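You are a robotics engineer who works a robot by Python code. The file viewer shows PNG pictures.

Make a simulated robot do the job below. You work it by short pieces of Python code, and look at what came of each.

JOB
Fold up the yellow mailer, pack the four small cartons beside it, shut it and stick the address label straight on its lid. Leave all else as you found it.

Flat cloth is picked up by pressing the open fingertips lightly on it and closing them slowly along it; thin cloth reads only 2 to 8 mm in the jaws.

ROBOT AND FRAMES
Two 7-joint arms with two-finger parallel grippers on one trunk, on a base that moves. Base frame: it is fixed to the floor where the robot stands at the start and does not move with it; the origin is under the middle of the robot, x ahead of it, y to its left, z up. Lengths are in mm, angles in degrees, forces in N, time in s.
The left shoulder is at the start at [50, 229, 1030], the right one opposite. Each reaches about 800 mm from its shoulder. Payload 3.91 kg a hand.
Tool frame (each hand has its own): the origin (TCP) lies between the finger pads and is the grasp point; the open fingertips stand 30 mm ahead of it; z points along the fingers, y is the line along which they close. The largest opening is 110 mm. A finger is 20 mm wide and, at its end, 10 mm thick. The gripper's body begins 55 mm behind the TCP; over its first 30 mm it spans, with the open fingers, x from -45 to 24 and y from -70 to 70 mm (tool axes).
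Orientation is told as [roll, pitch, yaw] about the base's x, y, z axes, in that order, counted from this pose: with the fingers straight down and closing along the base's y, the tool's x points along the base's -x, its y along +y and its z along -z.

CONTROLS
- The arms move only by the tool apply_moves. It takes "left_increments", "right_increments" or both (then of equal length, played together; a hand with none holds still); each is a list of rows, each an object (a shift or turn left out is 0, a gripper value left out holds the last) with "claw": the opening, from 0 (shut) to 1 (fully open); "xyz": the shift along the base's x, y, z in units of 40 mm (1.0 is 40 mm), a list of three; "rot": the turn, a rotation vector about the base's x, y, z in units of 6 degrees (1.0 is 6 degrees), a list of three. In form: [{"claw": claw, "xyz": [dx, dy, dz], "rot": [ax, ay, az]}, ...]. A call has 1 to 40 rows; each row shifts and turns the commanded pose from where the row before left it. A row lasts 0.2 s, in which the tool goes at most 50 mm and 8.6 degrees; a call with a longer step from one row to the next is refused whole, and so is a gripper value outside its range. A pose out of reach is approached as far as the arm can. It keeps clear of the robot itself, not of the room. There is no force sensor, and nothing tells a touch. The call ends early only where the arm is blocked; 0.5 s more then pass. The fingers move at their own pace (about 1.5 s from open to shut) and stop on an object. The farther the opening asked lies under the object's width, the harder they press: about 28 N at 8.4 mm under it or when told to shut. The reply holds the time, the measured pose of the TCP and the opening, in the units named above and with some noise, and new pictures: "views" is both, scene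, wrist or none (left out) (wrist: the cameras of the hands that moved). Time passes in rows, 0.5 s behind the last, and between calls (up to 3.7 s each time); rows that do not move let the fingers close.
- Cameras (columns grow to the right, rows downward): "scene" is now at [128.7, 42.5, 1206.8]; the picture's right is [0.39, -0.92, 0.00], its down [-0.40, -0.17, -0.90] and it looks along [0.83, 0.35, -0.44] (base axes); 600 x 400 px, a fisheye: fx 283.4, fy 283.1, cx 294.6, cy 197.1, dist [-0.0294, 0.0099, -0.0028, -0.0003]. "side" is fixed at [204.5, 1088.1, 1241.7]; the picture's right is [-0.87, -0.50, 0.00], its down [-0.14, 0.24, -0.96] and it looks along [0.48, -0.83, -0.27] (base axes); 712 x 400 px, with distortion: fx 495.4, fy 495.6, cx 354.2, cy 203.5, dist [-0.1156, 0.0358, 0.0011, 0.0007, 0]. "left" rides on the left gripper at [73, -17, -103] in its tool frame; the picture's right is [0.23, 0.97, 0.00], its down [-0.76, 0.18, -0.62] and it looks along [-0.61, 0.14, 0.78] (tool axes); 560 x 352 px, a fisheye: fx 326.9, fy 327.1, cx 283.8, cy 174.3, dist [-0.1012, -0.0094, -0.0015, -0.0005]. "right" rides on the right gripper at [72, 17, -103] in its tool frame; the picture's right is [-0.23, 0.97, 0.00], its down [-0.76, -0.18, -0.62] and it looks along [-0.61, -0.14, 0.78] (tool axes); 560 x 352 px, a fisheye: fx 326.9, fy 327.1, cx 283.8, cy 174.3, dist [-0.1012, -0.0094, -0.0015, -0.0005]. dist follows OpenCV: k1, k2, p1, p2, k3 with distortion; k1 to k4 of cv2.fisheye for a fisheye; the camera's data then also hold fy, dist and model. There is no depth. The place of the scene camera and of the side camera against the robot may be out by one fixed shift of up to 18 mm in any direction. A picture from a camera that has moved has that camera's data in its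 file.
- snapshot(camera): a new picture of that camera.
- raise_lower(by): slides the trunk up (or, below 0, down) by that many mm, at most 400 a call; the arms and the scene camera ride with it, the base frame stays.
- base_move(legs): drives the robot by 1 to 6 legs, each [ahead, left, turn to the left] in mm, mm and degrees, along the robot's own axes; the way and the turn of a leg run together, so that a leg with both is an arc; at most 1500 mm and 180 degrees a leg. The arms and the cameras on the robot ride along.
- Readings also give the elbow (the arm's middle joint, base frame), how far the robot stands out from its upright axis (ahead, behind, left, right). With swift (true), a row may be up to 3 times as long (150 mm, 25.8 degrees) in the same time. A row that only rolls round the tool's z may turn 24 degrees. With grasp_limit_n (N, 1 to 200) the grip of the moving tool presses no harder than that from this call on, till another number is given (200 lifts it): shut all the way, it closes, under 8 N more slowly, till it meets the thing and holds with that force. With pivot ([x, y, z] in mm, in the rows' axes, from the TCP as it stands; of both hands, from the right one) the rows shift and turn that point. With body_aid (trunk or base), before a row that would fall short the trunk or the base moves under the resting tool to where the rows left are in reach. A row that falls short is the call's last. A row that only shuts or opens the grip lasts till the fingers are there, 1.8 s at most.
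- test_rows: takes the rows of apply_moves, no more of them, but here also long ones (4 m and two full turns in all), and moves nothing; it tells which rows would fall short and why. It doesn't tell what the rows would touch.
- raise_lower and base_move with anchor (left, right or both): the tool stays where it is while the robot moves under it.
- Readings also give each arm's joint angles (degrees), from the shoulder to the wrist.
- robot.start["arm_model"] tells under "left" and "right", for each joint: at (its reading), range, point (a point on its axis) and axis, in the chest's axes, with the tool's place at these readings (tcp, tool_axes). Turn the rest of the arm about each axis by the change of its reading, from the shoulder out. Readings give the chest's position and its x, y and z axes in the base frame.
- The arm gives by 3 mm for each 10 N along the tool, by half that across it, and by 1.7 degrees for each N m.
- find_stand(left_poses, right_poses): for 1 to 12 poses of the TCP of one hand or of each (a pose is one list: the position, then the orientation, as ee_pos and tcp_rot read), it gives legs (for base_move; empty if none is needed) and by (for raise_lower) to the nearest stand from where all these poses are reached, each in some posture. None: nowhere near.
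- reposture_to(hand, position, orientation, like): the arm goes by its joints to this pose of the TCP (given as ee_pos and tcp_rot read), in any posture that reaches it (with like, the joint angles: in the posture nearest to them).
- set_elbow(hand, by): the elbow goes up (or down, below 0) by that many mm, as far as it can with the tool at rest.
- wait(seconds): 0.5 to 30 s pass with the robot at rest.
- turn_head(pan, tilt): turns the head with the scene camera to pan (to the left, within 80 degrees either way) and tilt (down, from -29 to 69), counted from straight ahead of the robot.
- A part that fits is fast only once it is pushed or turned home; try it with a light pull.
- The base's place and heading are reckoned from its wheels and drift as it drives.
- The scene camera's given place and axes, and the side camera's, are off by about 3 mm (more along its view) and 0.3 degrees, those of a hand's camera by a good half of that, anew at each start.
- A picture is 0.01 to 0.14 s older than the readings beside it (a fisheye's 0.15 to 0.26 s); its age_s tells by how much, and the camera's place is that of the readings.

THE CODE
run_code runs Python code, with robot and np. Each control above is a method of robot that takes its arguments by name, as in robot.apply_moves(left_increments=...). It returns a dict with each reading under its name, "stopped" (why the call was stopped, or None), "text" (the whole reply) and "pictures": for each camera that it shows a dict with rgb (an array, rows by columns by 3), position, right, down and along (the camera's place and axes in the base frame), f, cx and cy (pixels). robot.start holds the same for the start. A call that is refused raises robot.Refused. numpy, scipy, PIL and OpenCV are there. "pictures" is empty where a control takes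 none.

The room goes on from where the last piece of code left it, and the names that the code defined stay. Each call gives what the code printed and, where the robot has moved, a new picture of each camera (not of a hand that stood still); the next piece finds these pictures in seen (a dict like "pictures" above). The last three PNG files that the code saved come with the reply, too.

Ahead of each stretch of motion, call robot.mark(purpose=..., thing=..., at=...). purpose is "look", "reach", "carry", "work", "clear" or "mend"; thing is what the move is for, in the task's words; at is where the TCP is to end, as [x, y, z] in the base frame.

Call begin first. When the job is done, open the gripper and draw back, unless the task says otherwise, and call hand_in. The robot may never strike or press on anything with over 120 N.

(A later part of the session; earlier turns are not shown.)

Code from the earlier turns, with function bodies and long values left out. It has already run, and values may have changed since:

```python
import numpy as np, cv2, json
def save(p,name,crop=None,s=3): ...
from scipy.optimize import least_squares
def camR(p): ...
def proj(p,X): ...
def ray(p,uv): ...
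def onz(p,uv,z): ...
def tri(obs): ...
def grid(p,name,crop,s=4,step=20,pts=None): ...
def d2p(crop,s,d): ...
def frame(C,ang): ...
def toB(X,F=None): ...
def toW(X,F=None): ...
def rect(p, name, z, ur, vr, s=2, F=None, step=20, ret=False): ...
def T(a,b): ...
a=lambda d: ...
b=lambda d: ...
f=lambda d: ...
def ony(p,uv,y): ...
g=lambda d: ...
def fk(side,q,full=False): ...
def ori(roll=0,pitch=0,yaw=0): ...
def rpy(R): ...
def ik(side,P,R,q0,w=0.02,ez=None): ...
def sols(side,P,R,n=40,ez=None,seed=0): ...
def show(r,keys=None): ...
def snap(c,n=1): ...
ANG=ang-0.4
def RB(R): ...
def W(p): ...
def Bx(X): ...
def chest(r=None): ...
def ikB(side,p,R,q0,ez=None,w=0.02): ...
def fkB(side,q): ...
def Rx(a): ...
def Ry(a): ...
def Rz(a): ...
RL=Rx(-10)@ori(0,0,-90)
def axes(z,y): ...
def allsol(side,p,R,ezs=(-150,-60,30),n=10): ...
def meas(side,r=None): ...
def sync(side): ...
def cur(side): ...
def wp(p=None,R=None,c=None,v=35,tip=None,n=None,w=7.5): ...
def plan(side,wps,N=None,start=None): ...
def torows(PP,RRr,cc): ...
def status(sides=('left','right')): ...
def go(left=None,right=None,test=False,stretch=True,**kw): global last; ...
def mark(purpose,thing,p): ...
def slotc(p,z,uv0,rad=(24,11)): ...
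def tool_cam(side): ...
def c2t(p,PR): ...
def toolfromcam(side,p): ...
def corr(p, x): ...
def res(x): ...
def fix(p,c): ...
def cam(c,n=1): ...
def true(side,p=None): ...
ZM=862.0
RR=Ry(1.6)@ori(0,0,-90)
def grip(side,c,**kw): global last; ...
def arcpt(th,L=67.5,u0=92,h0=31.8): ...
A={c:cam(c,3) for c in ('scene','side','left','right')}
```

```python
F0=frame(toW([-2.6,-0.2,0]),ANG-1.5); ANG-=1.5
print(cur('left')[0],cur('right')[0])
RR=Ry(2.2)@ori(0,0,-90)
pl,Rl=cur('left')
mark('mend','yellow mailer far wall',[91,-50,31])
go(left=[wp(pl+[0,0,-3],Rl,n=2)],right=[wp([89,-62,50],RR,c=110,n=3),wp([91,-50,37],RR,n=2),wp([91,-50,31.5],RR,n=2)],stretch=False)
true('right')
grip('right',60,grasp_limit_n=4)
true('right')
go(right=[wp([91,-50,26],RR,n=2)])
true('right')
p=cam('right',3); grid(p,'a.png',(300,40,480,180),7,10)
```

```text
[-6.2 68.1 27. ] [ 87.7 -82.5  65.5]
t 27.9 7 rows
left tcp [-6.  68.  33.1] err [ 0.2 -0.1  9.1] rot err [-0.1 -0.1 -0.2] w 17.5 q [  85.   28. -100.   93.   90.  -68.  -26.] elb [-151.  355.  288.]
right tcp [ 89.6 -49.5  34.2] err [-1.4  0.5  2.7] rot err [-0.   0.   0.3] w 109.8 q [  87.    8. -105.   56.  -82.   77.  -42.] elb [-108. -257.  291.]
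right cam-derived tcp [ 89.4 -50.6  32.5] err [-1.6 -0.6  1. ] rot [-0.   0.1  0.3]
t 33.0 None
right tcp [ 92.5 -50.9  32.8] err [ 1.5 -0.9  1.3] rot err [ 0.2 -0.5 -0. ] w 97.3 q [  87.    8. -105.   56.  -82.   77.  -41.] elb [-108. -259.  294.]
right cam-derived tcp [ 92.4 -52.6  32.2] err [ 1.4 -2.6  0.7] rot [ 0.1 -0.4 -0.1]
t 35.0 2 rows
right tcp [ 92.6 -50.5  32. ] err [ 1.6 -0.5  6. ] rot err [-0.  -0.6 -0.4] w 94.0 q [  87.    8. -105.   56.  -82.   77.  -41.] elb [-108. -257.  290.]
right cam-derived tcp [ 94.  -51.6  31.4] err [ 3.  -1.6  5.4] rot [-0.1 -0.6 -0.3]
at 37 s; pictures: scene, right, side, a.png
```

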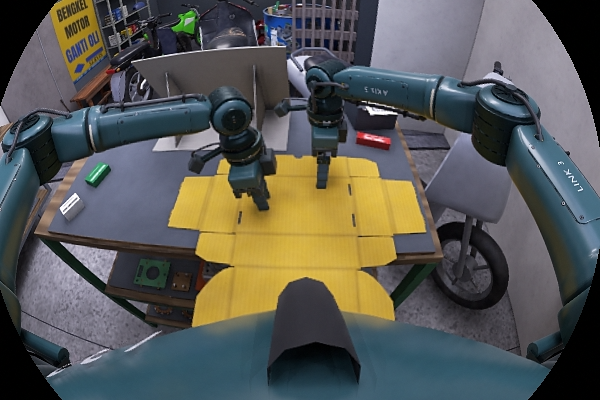

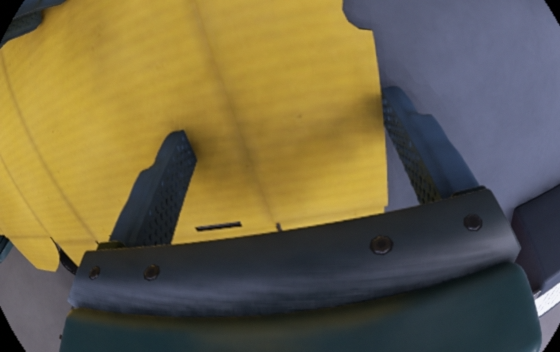

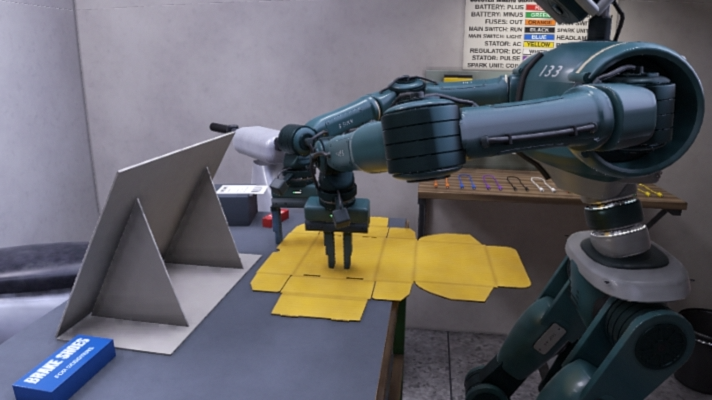

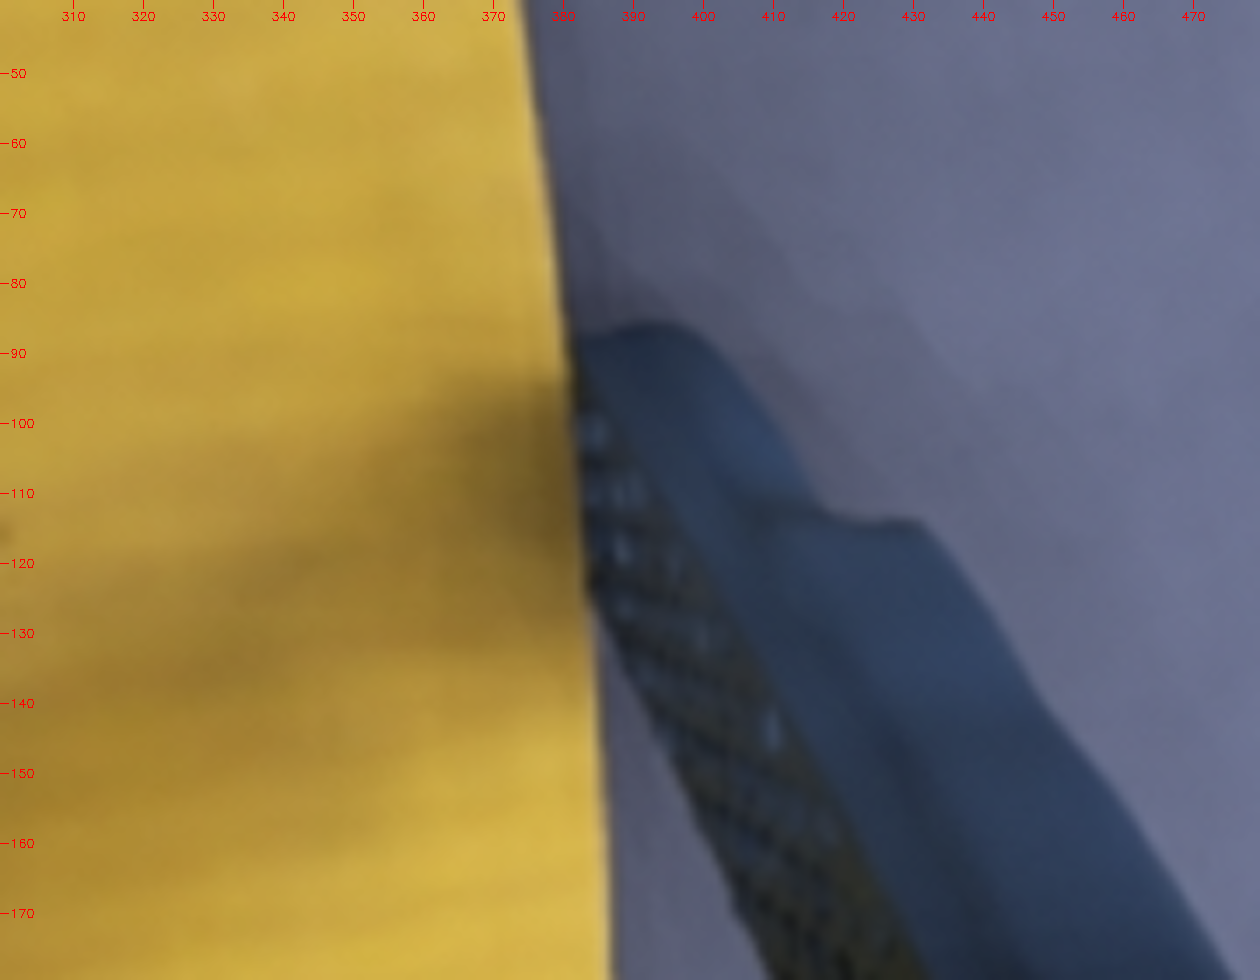

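```python
mark('work','yellow mailer far wall',[90,-50,44])
go(right=[wp([91,-50,33],RR,n=1),wp([90,-50,44],RR,n=1)])
true('right')
p=cam('right',2); grid(p,'a.png',(300,40,480,180),7,10)
grid(cam('side',2),'b.png',(230,200,370,320),7,10)
```

```text
t 38.8 2 rows
right tcp [ 91.1 -51.4  43.1] err [ 1.1 -1.4 -0.9] rot err [-0.2 -0.6 -0. ] w 93.9 q [  88.    9. -105.   58.  -82.   78.  -40.] elb [-108. -265.  302.]
right cam-derived tcp [ 92.3 -53.2  43. ] err [ 2.3 -3.2 -1. ] rot [-0.3 -0.6 -0.2]
at 41 s; pictures: scene, right, side, a.png, b.png
```

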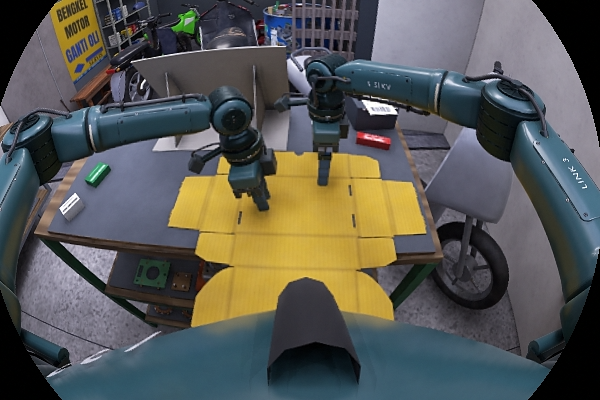

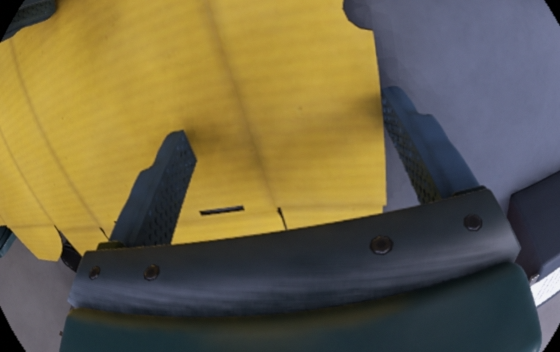

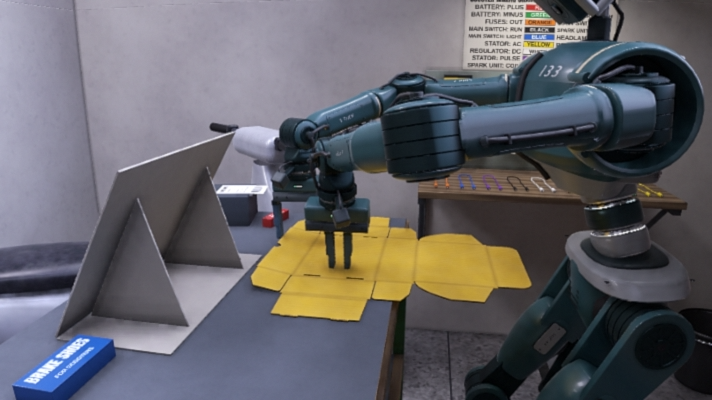

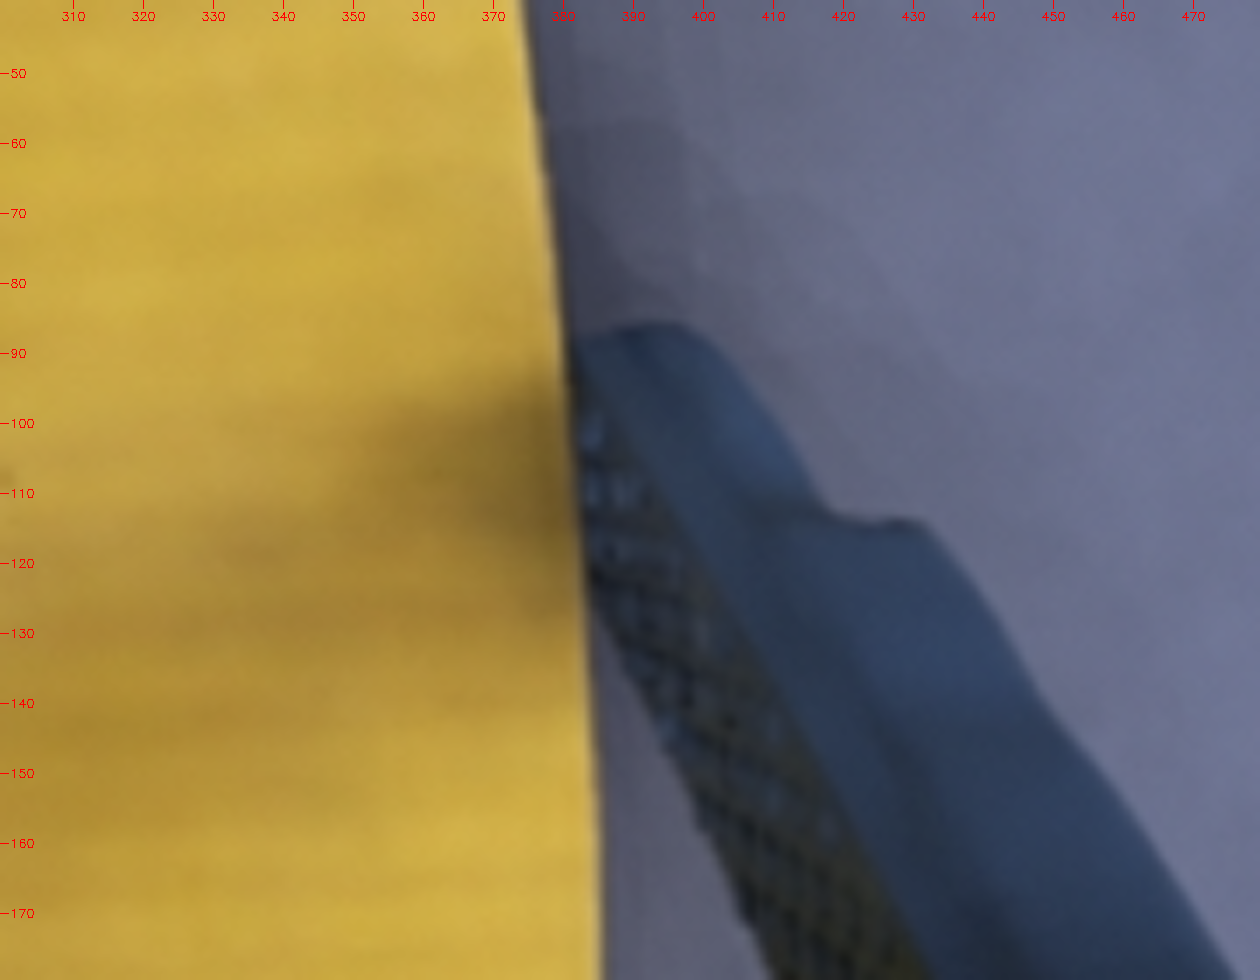

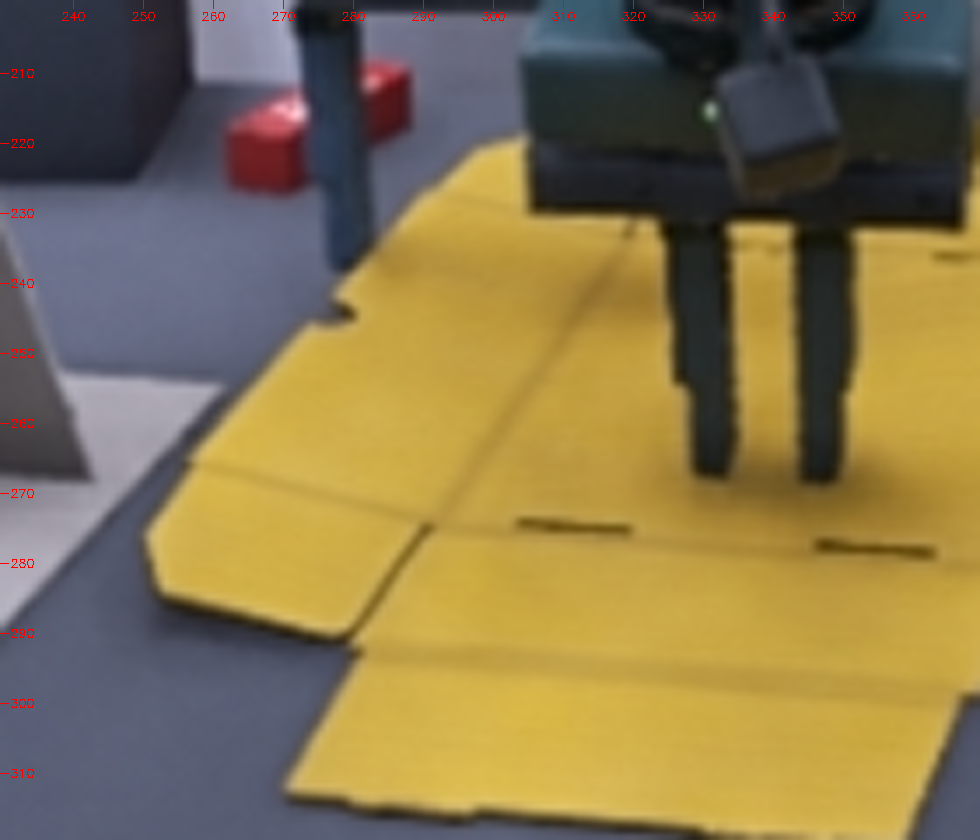

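```python
def arcpt(th,L=67.5,u0=91,h0=32.5,v=-50): return [u0-L*(1-np.cos(np.radians(th))),v,h0+L*np.sin(np.radians(th))]
mark('work','yellow mailer far wall',arcpt(52))
go(right=[wp(arcpt(t),RR,n=1) for t in (20,31,42,52)])
p=cam('right',2); grid(p,'a.png',(200,0,480,220),5,10)
grid(cam('side',2),'b.png',(230,180,370,320),7,10)
```

```text
t 43.7 4 rows
right tcp [ 64.1 -50.1  84.8] err [-1.  -0.1 -0.9] rot err [-0.1 -0.1  0.2] w 77.4 q [  93.   13. -103.   69.  -81.   81.  -34.] elb [-110. -282.  329.]
at 44 s; pictures: scene, right, side, a.png, b.png
```

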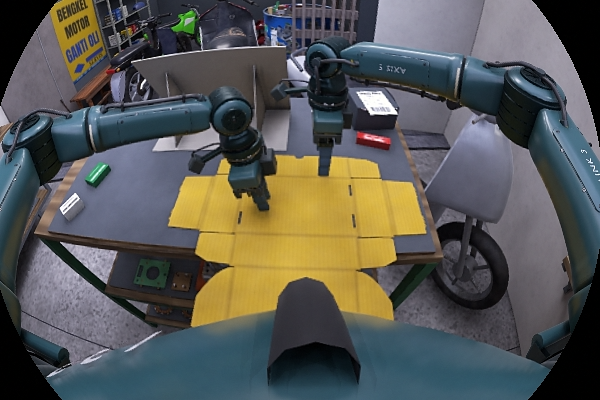

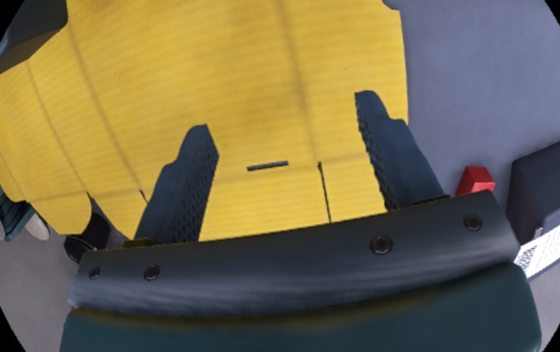

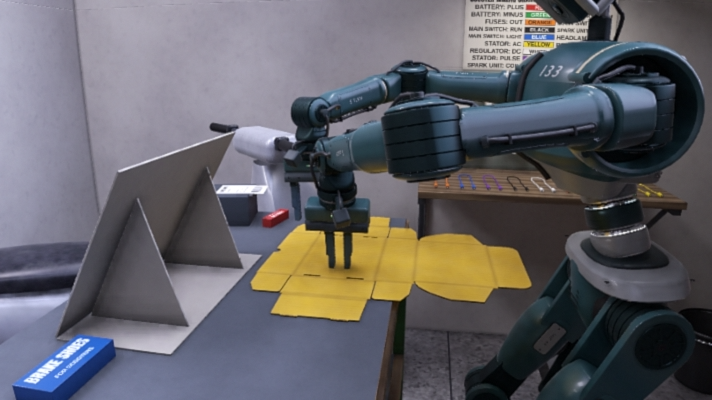

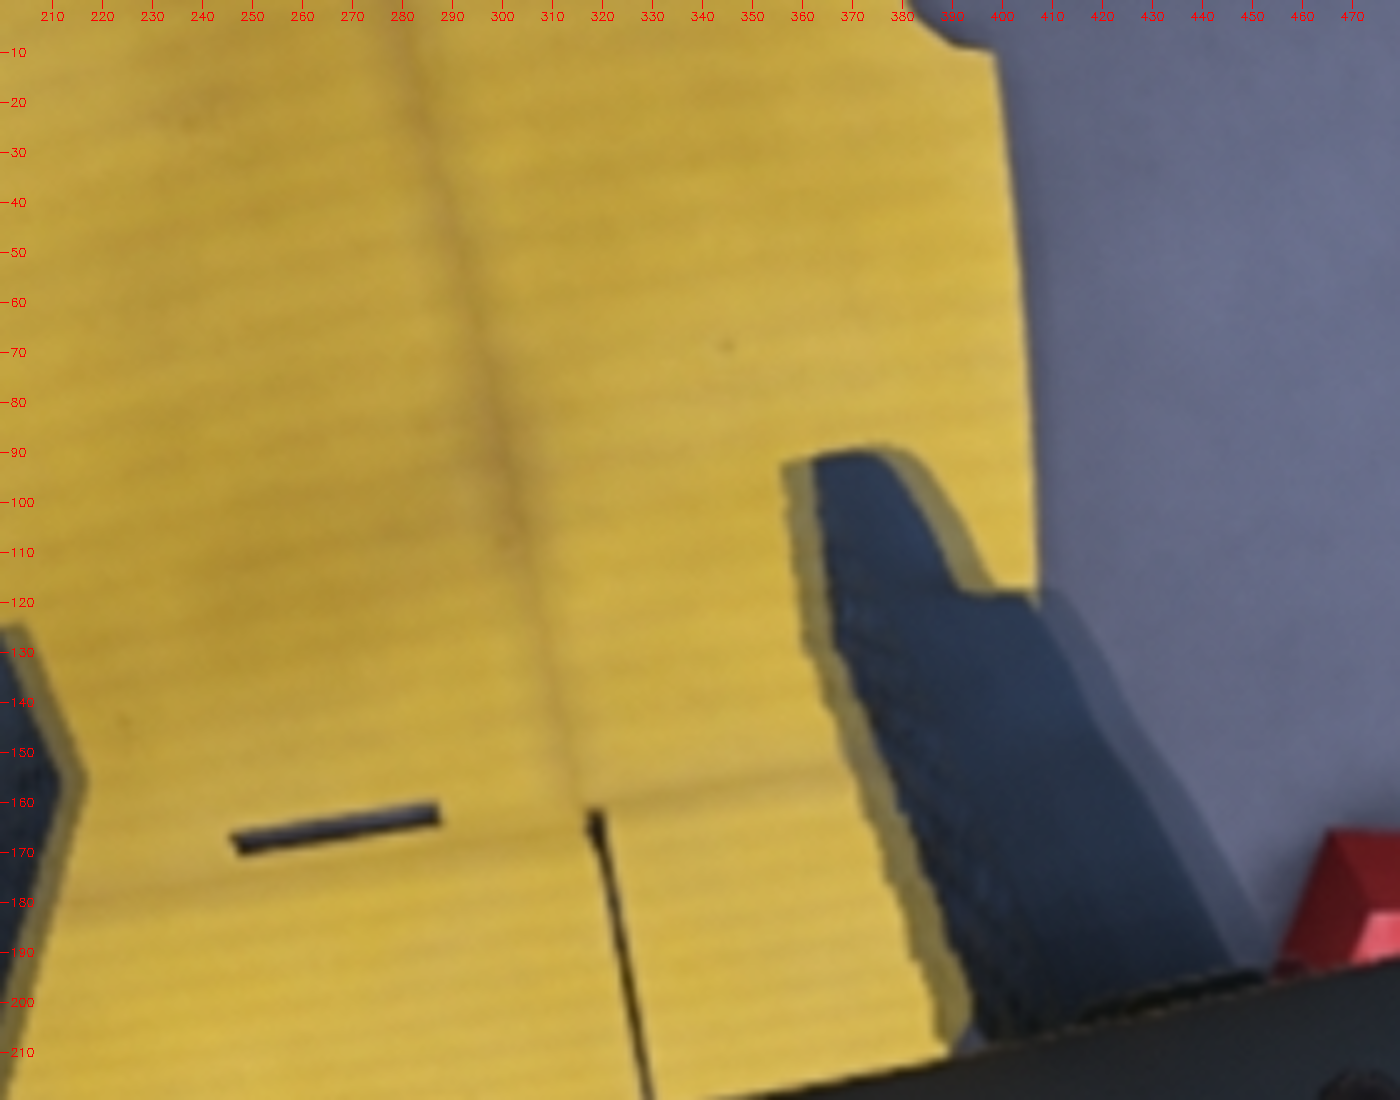

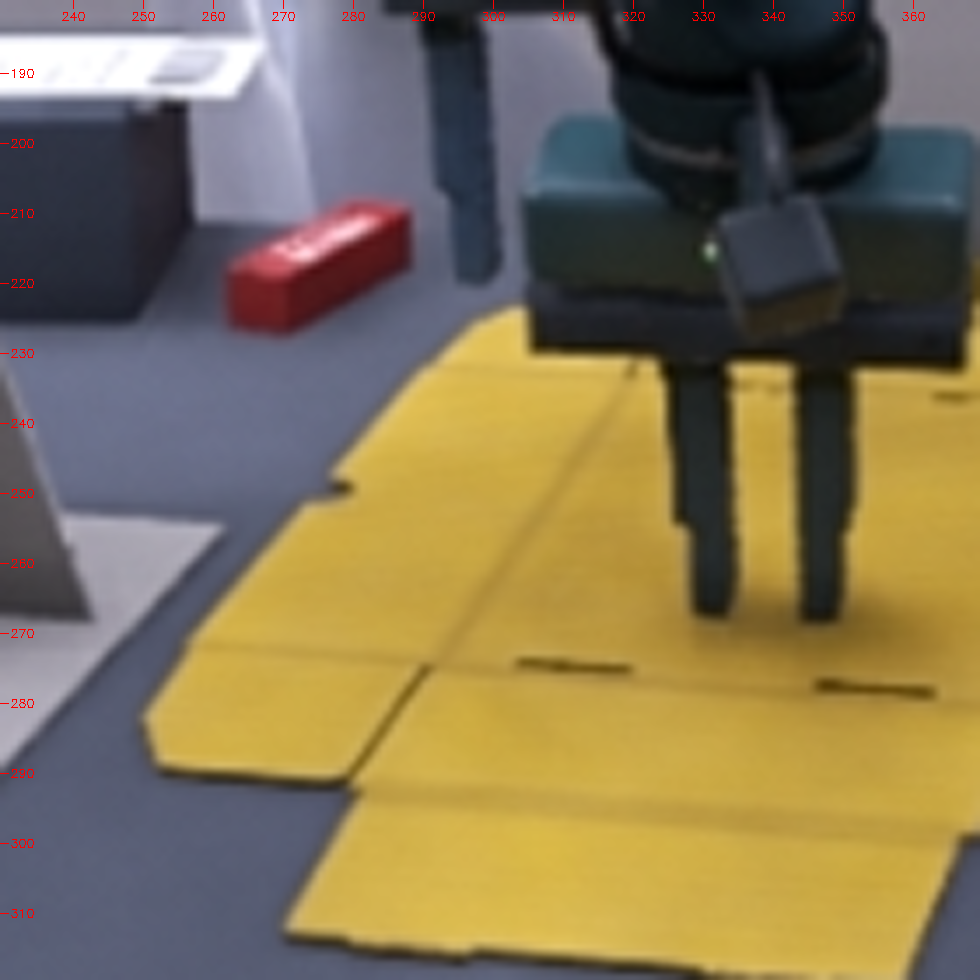

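```python
def fitpose(pics,z=865,g=(0,0,0)):
    rows=[]
    for c,p in pics.items():
        for su in (-1,1):
            for sv in (-1,1):
                q=Rz(g[2])[:2,:2]@[39.06*su,108.96*sv]+g[:2]
                o=slotc(p,z,q)
                if o: rows.append((c,39.06*su,108.96*sv,float(o[1][0]),float(o[1][1])))
    for r_ in rows: print(r_)
    a=np.array([r_[1:] for r_ in rows])
    s=least_squares(lambda x:(a[:,:2]@Rz(x[2])[:2,:2].T+x[:2]-a[:,2:]).ravel(),[0,0,0],loss='soft_l1'); print('pose',np.round(s.x,2)); return s.x
def setframe(d):
    global F0,ANG
    F0=frame(toW([d[0],d[1],0]),ANG+d[2]); ANG+=d[2]
A={c:cam(c,2) for c in ('scene','side','left','right')}
d=fitpose(A); setframe(d)
def onv(p,uv,v):
    o=Bx(p['position']); r_=ray(p,uv)@F0[1].T; t=(v-o[1])/r_[:,1]; return o+r_*t[:,None]
def onu(p,uv,u):
    o=Bx(p['position']); r_=ray(p,uv)@F0[1].T; t=(u-o[0])/r_[:,0]; return o+r_*t[:,None]
def onh(p,uv,h): return Bx(onz(p,uv,h+ZM))
print('hip',onv(A['side'],[(565,243),(583,208),(511,145),(545,290),(555,177)],0))
rect(A['scene'],'a.png',863,(-200,260),(-420,320),2)
print('wheel',onh(A['scene'],[(475,305)],-862))
```

```text
('scene', -39.06, -108.96, -41.3, -109.6)
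('scene', -39.06, 108.96, -39.1, 108.0)
('scene', 39.06, -108.96, 36.6, -110.3)
('side', -39.06, -108.96, -42.9, -109.0)
('side', -39.06, 108.96, -39.8, 109.7)
('side', 39.06, 108.96, 37.7, 107.9)
('left', 39.06, 108.96, 37.9, 106.8)
('right', 39.06, -108.96, 36.9, -111.2)
pose [-1.7 -1.  -0.5]
hip [[-421.2    0.    49. ]
 [-445.6    0.   118.4]
 [-305.6    0.   229.4]
 [-395.3    0.   -49.1]
 [-388.8    0.   174.2]]
wheel [[  18.3 -967.8 -862. ]]
at 44 s; pictures: a.png
```

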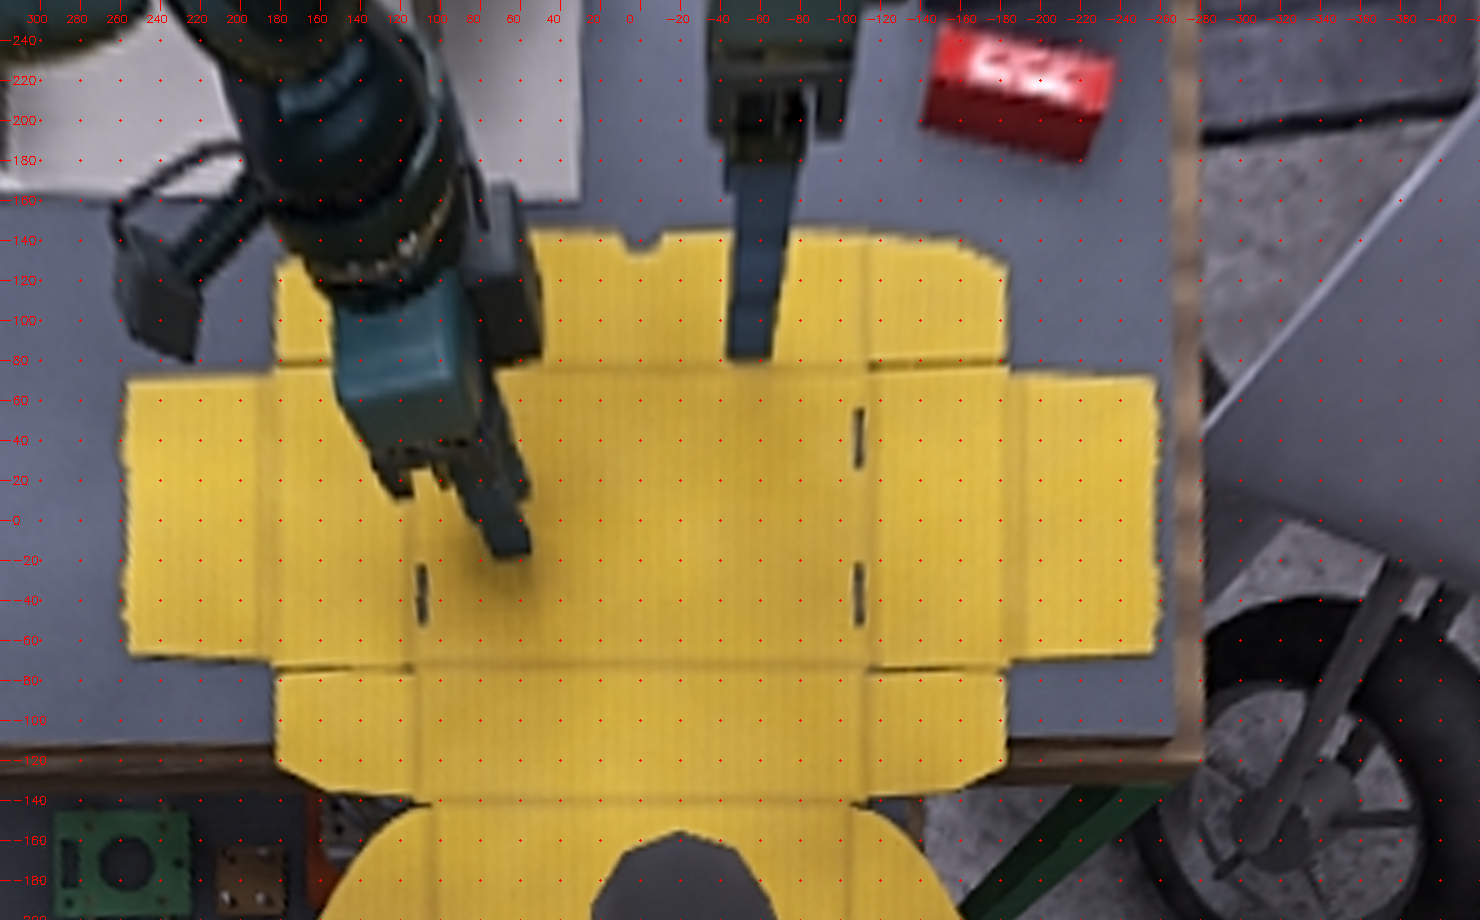

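```python
QR=[0,55,30]
def Ra(a): return Ry(a)@ori(0,0,-90)
piv=np.array([-110,66,1.2]); flat=np.array([-76,66,34.3])
def rock(b): return piv+Ry(-b)@(flat-piv),Ry(-b)@RL
mark('mend','yellow mailer far wall',rock(12)[0])
go(left=[wp([-8,68,44],RL,n=1.5),wp([-50,66,48],RL,c=80,n=2),wp([-76,66,44],RL,c=110,n=2.5)],
   right=[wp([146,-85,50],Ra(6),c=110,tip=QR,n=4),wp([148,-95,25],Ra(10),tip=QR,n=2)],grasp_limit_n=200)
go(left=[wp(*rock(0),n=2)]+[wp(*rock(b),n=1) for b in (3,6,9,12)])
grid(cam('side',2),'b.png',(230,160,560,340),4,10)
```

```text
t 46.3 6 rows
left tcp [-75.9  66.   42.5] err [ 0.1 -0.  -1.5] rot err [ 0.  -0.2  0.1] w 109.7 q [  86.   34. -102.  110.   84.  -68.  -14.] elb [-167.  379.  291.]
right tcp [ 97.6 -92.9  64.4] err [-1.4  2.1  0.3] rot err [ 0.3  0.1 -0. ] w 110.0 q [  88.   12. -102.   51.  -76.   87.  -50.] elb [-105. -273.  307.]
t 47.7 6 rows
left tcp [-81.3  67.9  41.7] err [2.3 1.9 1.1] rot err [0.3 0.3 0.1] w 109.8 q [  87.   35. -105.  119.   68.  -66.   -3.] elb [-170.  386.  297.]
at 48 s; pictures: scene, right, left, side, b.png
```

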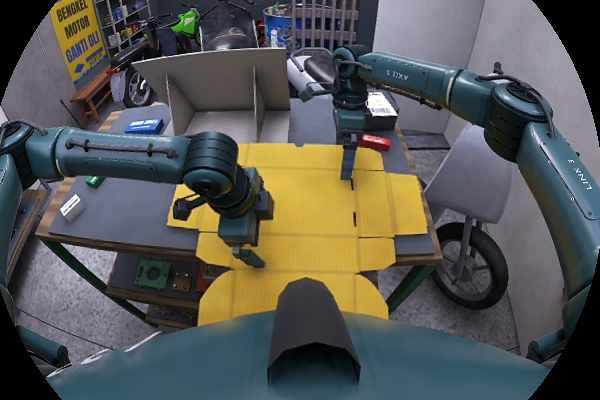

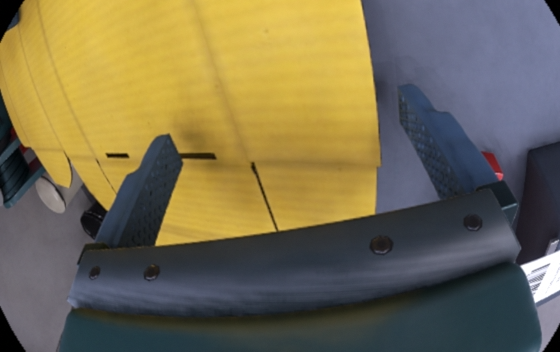

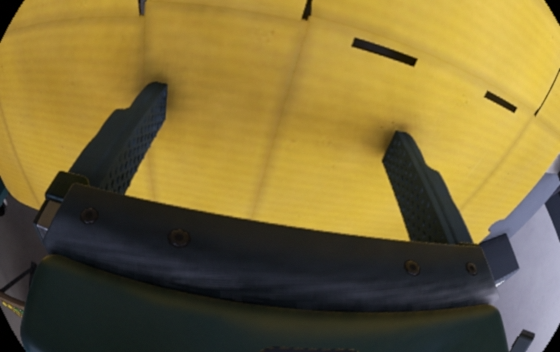

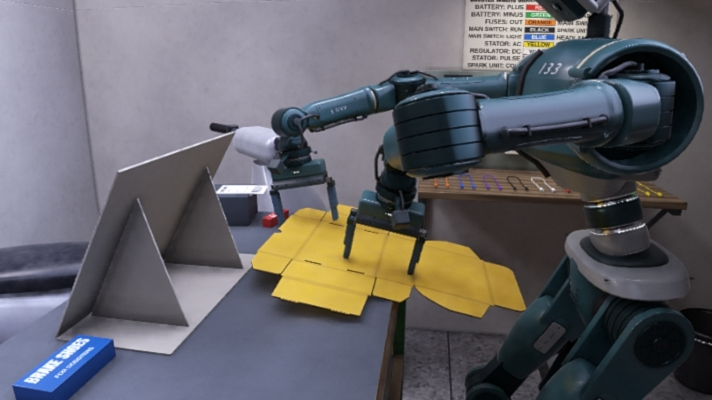

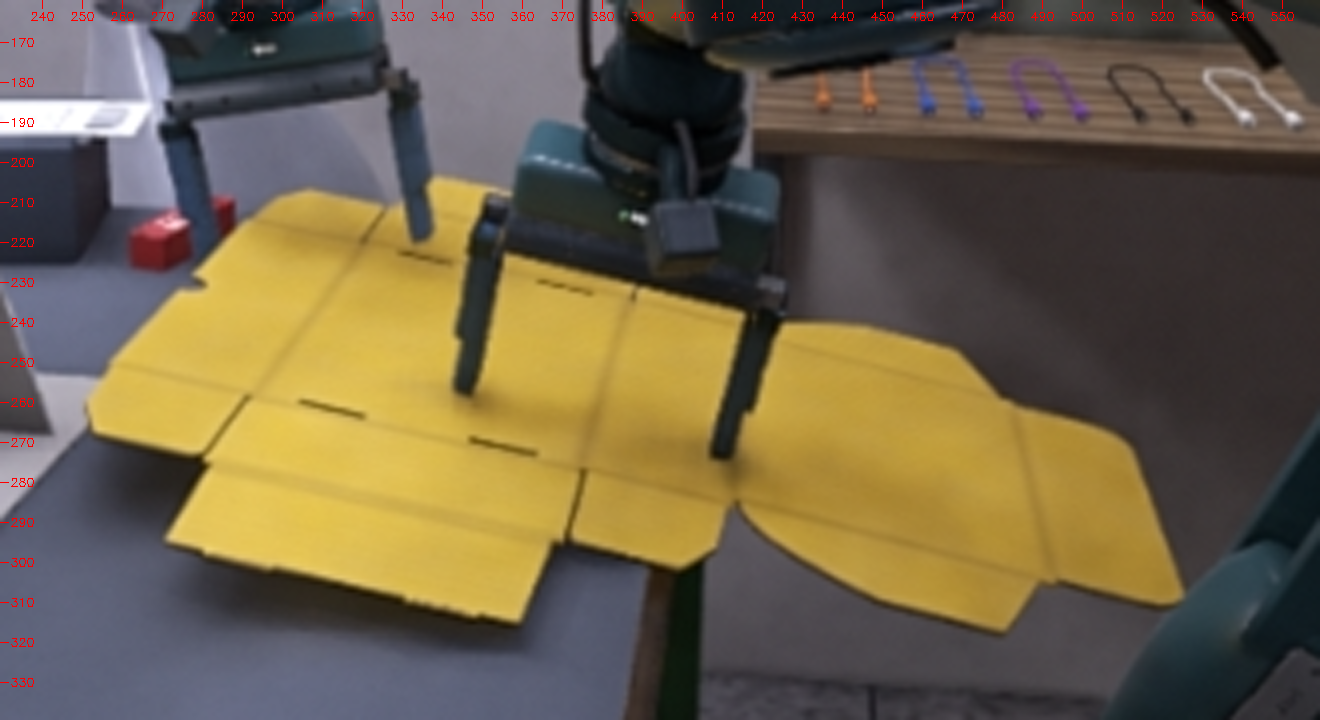

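```python
p=cam('side',1); print(onv(p,[(258,250),(291.5,258.5)],112))
mark('work','yellow mailer far wall',[85,-95,57])
go(right=[wp([136,-95,14],Ra(15),tip=QR,n=2),wp([124,-95,10],Ra(20),tip=QR,n=2)])
QLf=[-10,60,30]   # lowest edge of the left hand's far finger
Rl=Ry(4.5)@RL
go(left=[wp(*rock(8),n=1.5),wp(*rock(3),n=1.5),wp([-14,55,1],Rl,tip=QLf,n=2),wp([-14,55,-5],Rl,tip=QLf,n=1)])
grid(cam('side',2),'b.png',(230,160,460,340),6,10)
```

```text
[[135.3 112.   45.4]
 [ 73.6 112.   33.2]]
t 49.9 4 rows
right tcp [ 81.  -95.7  56.7] err [-1.6 -0.7 -0.3] rot err [ 0.2  0.3 -0.1] w 110.0 q [  86.    8. -101.   42.  -72.   95.  -55.] elb [-106. -253.  289.]
t 51.6 6 rows
left tcp [-73.6  67.4  35. ] err [-2.  -2.7  7.6] rot err [-0.6 -1.8 -0.7] w 108.1 q [  86.   32. -103.  107.   88.  -67.  -19.] elb [-162.  374.  293.]
at 52 s; pictures: scene, right, left, side, b.png
```

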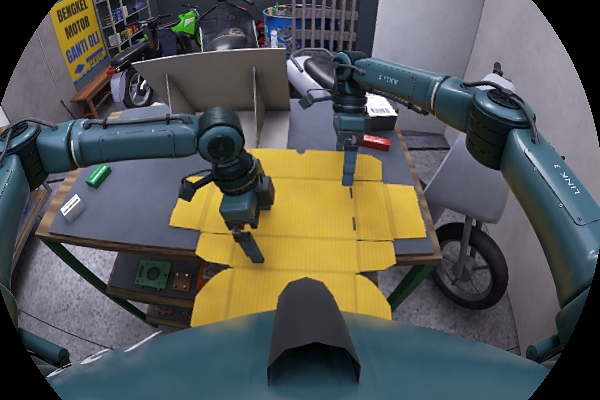

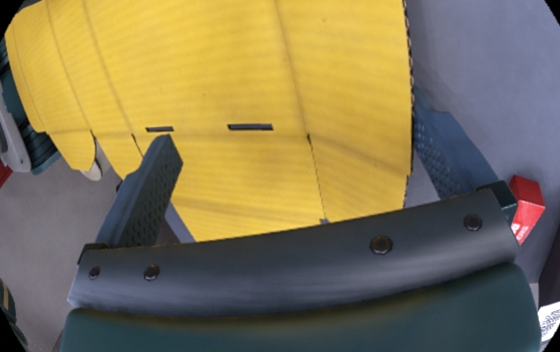

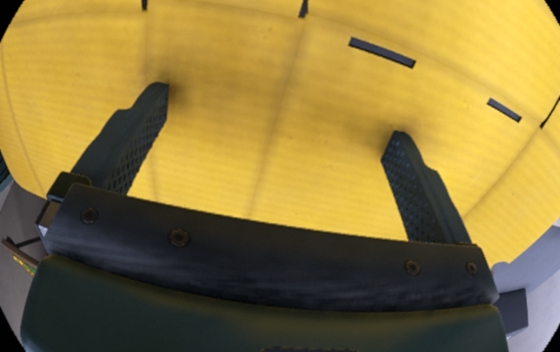

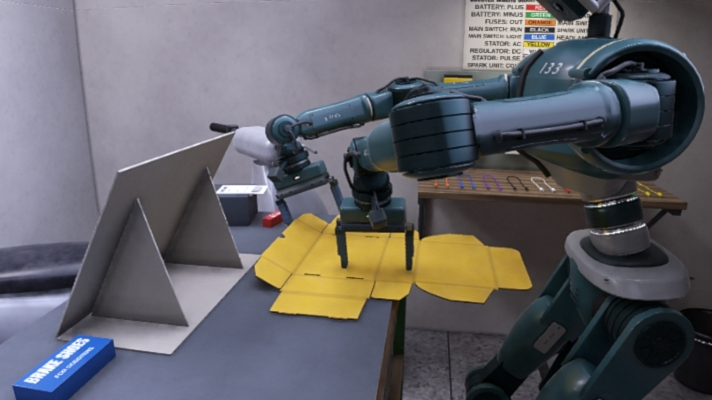

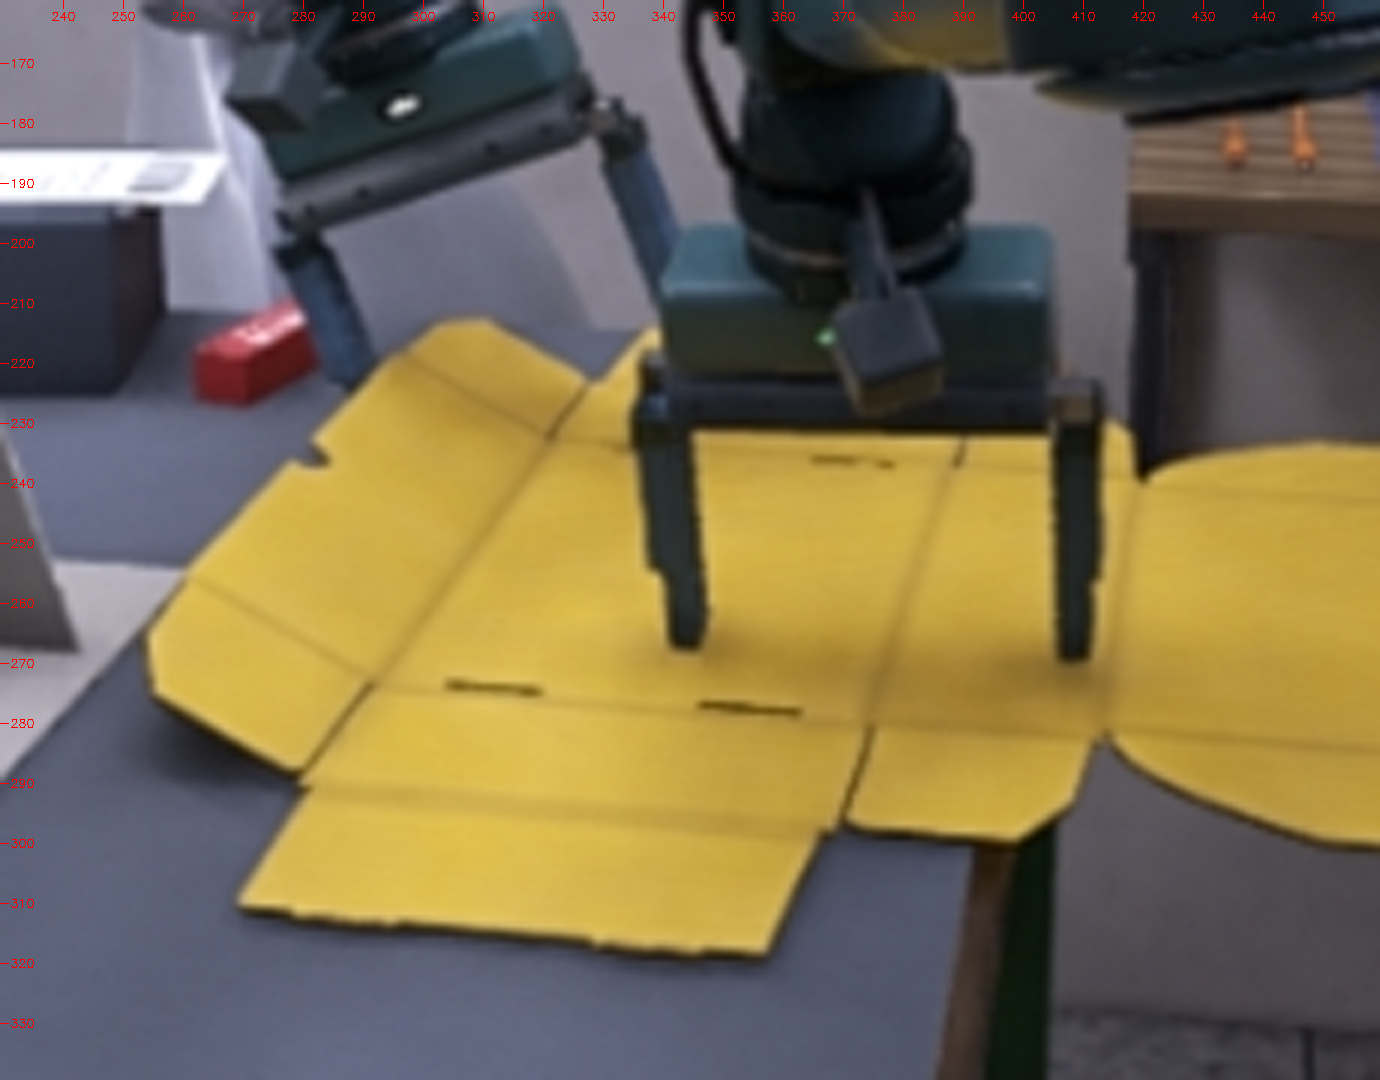

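```python
A={c:cam(c,2) for c in ('scene','side','left','right')}
d=fitpose(A,g=(-3,0,-2)); setframe(d)
P_,R_=cur('right'); print('Q now',P_+R_@QR)
def fq(th,al,v=-90,s=18):
    t=np.radians(th); a=np.radians(al); n=np.array([np.sin(t),0,-np.cos(t)]); e=np.array([np.cos(t),0,np.sin(t)]); H=np.array([73.5,v,3])
    if th<90-al: return H+67.5*e+2*n-s*np.array([np.sin(a),0,np.cos(a)])
    return H+(67.5-s)*e+2*n
for th in (20,25,30): print(th,fq(th,20))
```

```text
('scene', -39.06, -108.96, -42.3, -110.5)
('scene', 39.06, -108.96, 39.1, -111.1)
('side', -39.06, -108.96, -44.0, -110.5)
('side', -39.06, 108.96, -39.4, 109.2)
('side', 39.06, 108.96, 38.5, 106.8)
('left', -39.06, 108.96, -39.9, 106.1)
('left', 39.06, 108.96, 38.2, 104.5)
('right', -39.06, -108.96, -45.7, -113.0)
('right', 39.06, -108.96, 32.6, -113.8)
pose [-2.7 -2.7 -1.1]
Q now [128.5 -89.9  10. ]
20 [131.5 -90.    7.3]
25 [129.4 -90.   12.8]
30 [126.8 -90.   18.1]
at 52 s; pictures: none, as the robot has not moved
```

```python
mark('work','yellow mailer far wall',[-8,-90,75])
go(right=[wp(fq(th,al),Ra(al),tip=QR,n=n) for th,al,n in ((35,20,1),(50,20,1),(68,18,1),(85,12,1),(100,6,1),(113,2,1),(125,0,1.5))])
B1=cam('side',1); grid(B1,'a.png',(230,160,460,340),5,10)
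go(right=[wp([80,-90,47],Ra(0),tip=QR,n=2),wp([108,-90,44],Ra(0),tip=QR,n=2)])
B2=cam('side',2); grid(B2,'b.png',(230,160,460,340),5,10)
```

```text
t 53.6 8 rows
right tcp [-10.5 -90.8  75.7] err [-2.3 -0.8  1. ] rot err [ 0.1 -0.5 -0.1] w 110.0 q [  95.   29. -106.   99.  -88.   76.  -17.] elb [-120. -362.  333.]
t 55.4 4 rows
right tcp [ 51.9 -89.6  73.1] err [-1.1  0.4 -0.9] rot err [0.2 0.  0.1] w 110.0 q [  92.   23. -104.   82.  -86.   77.  -30.] elb [-109. -332.  324.]
at 55 s; pictures: scene, right, side, a.png, b.png
```

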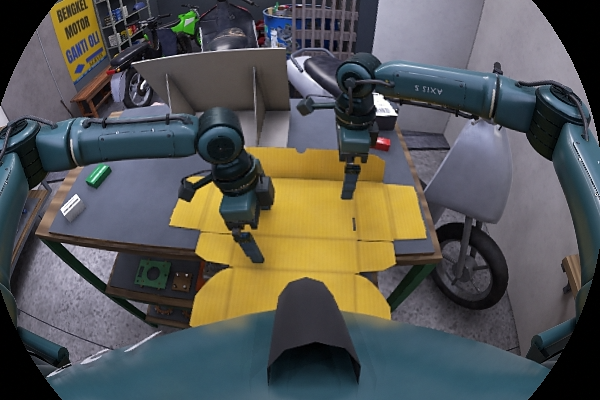

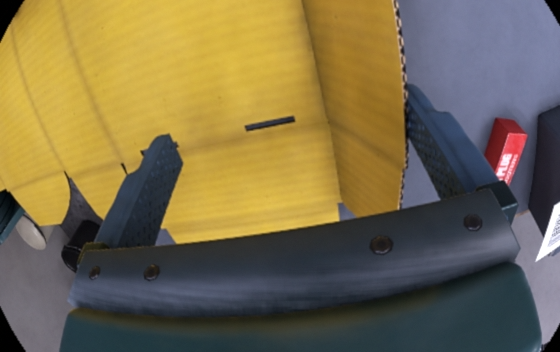

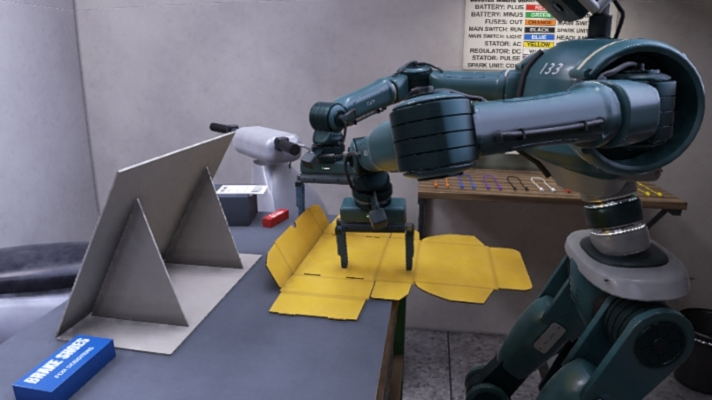

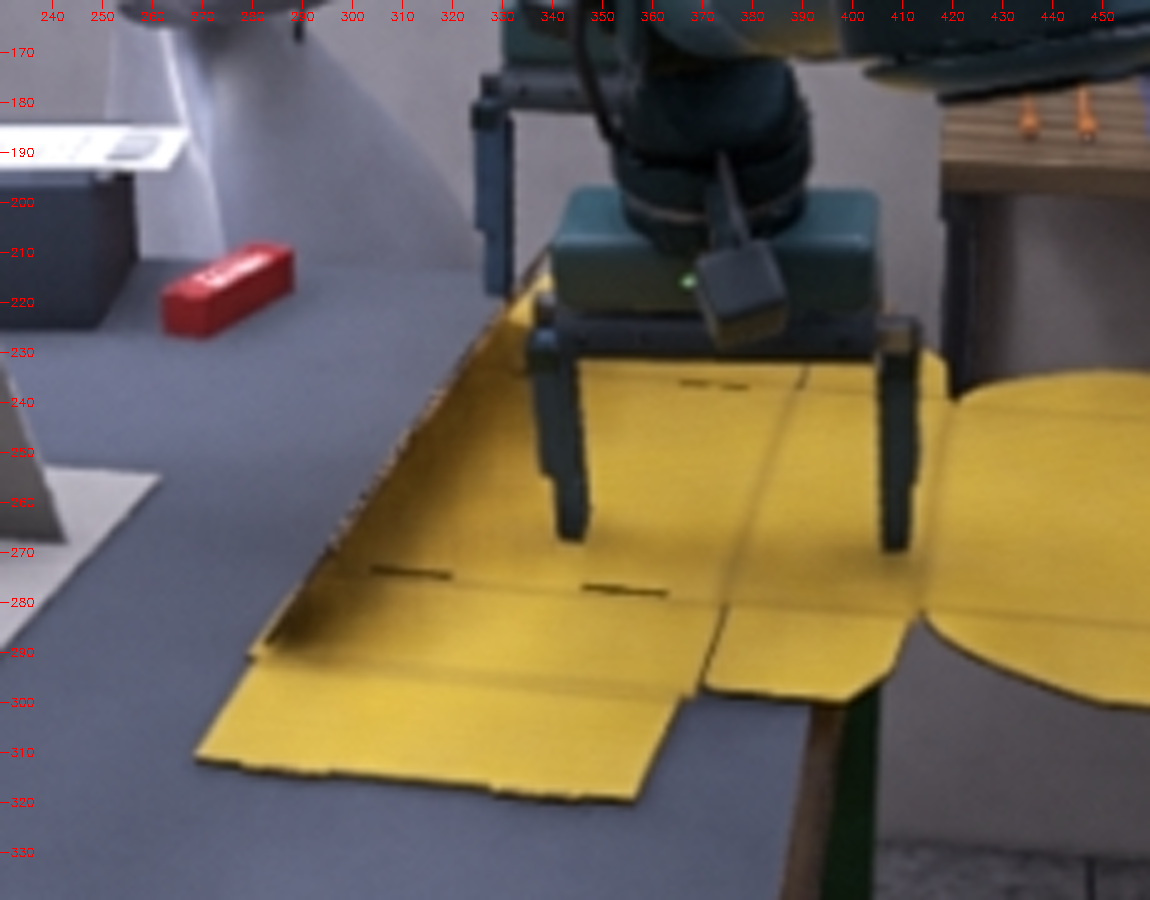

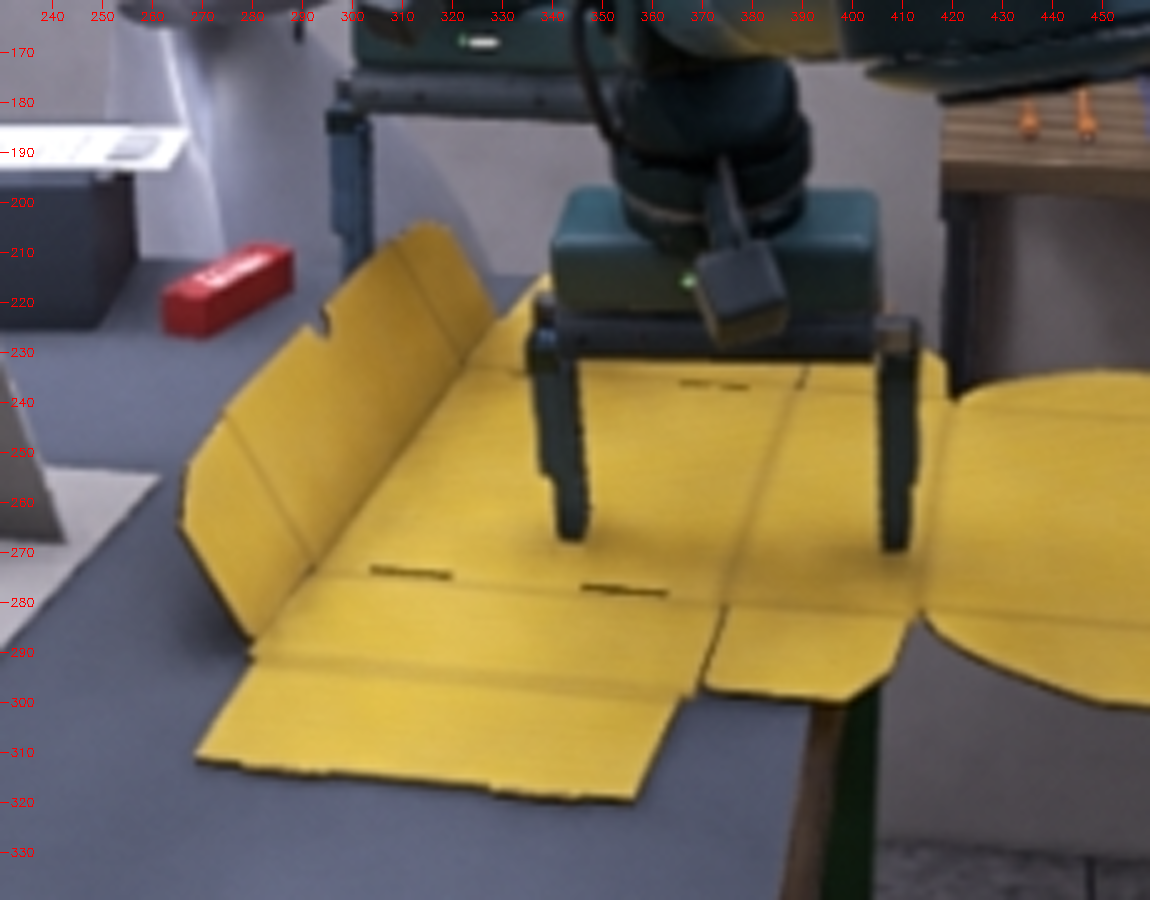

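```python
X=onv(B2,[(274.3,241.8),(292.5,273.3)],112); print(X,np.degrees(np.arctan2(X[0,2]-X[1,2],X[0,0]-X[1,0])))
p=cam('right',3); true('right',p)
P_,R_=toolfromcam('right',p['raw'])
pts=np.array([P_+R_@np.array([a,55,z]) for a in (-10,10) for z in (30,20,10,0)])
grid(p,'a.png',(330,40,480,220),6,10,proj(p,pts))
for th in (55,58,61,64): print(th,proj(p,W([73.5+67.5*np.cos(np.radians(th)),-90,3+67.5*np.sin(np.radians(th))])))
```

```text
[[106.2 112.   61.1]
 [ 74.6 112.    2.8]] 61.52475227208312
right cam-derived tcp [ 52.4 -90.5  72.7] err [-0.6 -0.5 -1.3] rot [ 0.1 -0.   0. ]
55 [[417.2 117.4]]
58 [[412.7 120.6]]
61 [[407.6 123.7]]
64 [[401.9 126.8]]
at 55 s; pictures: a.png
```

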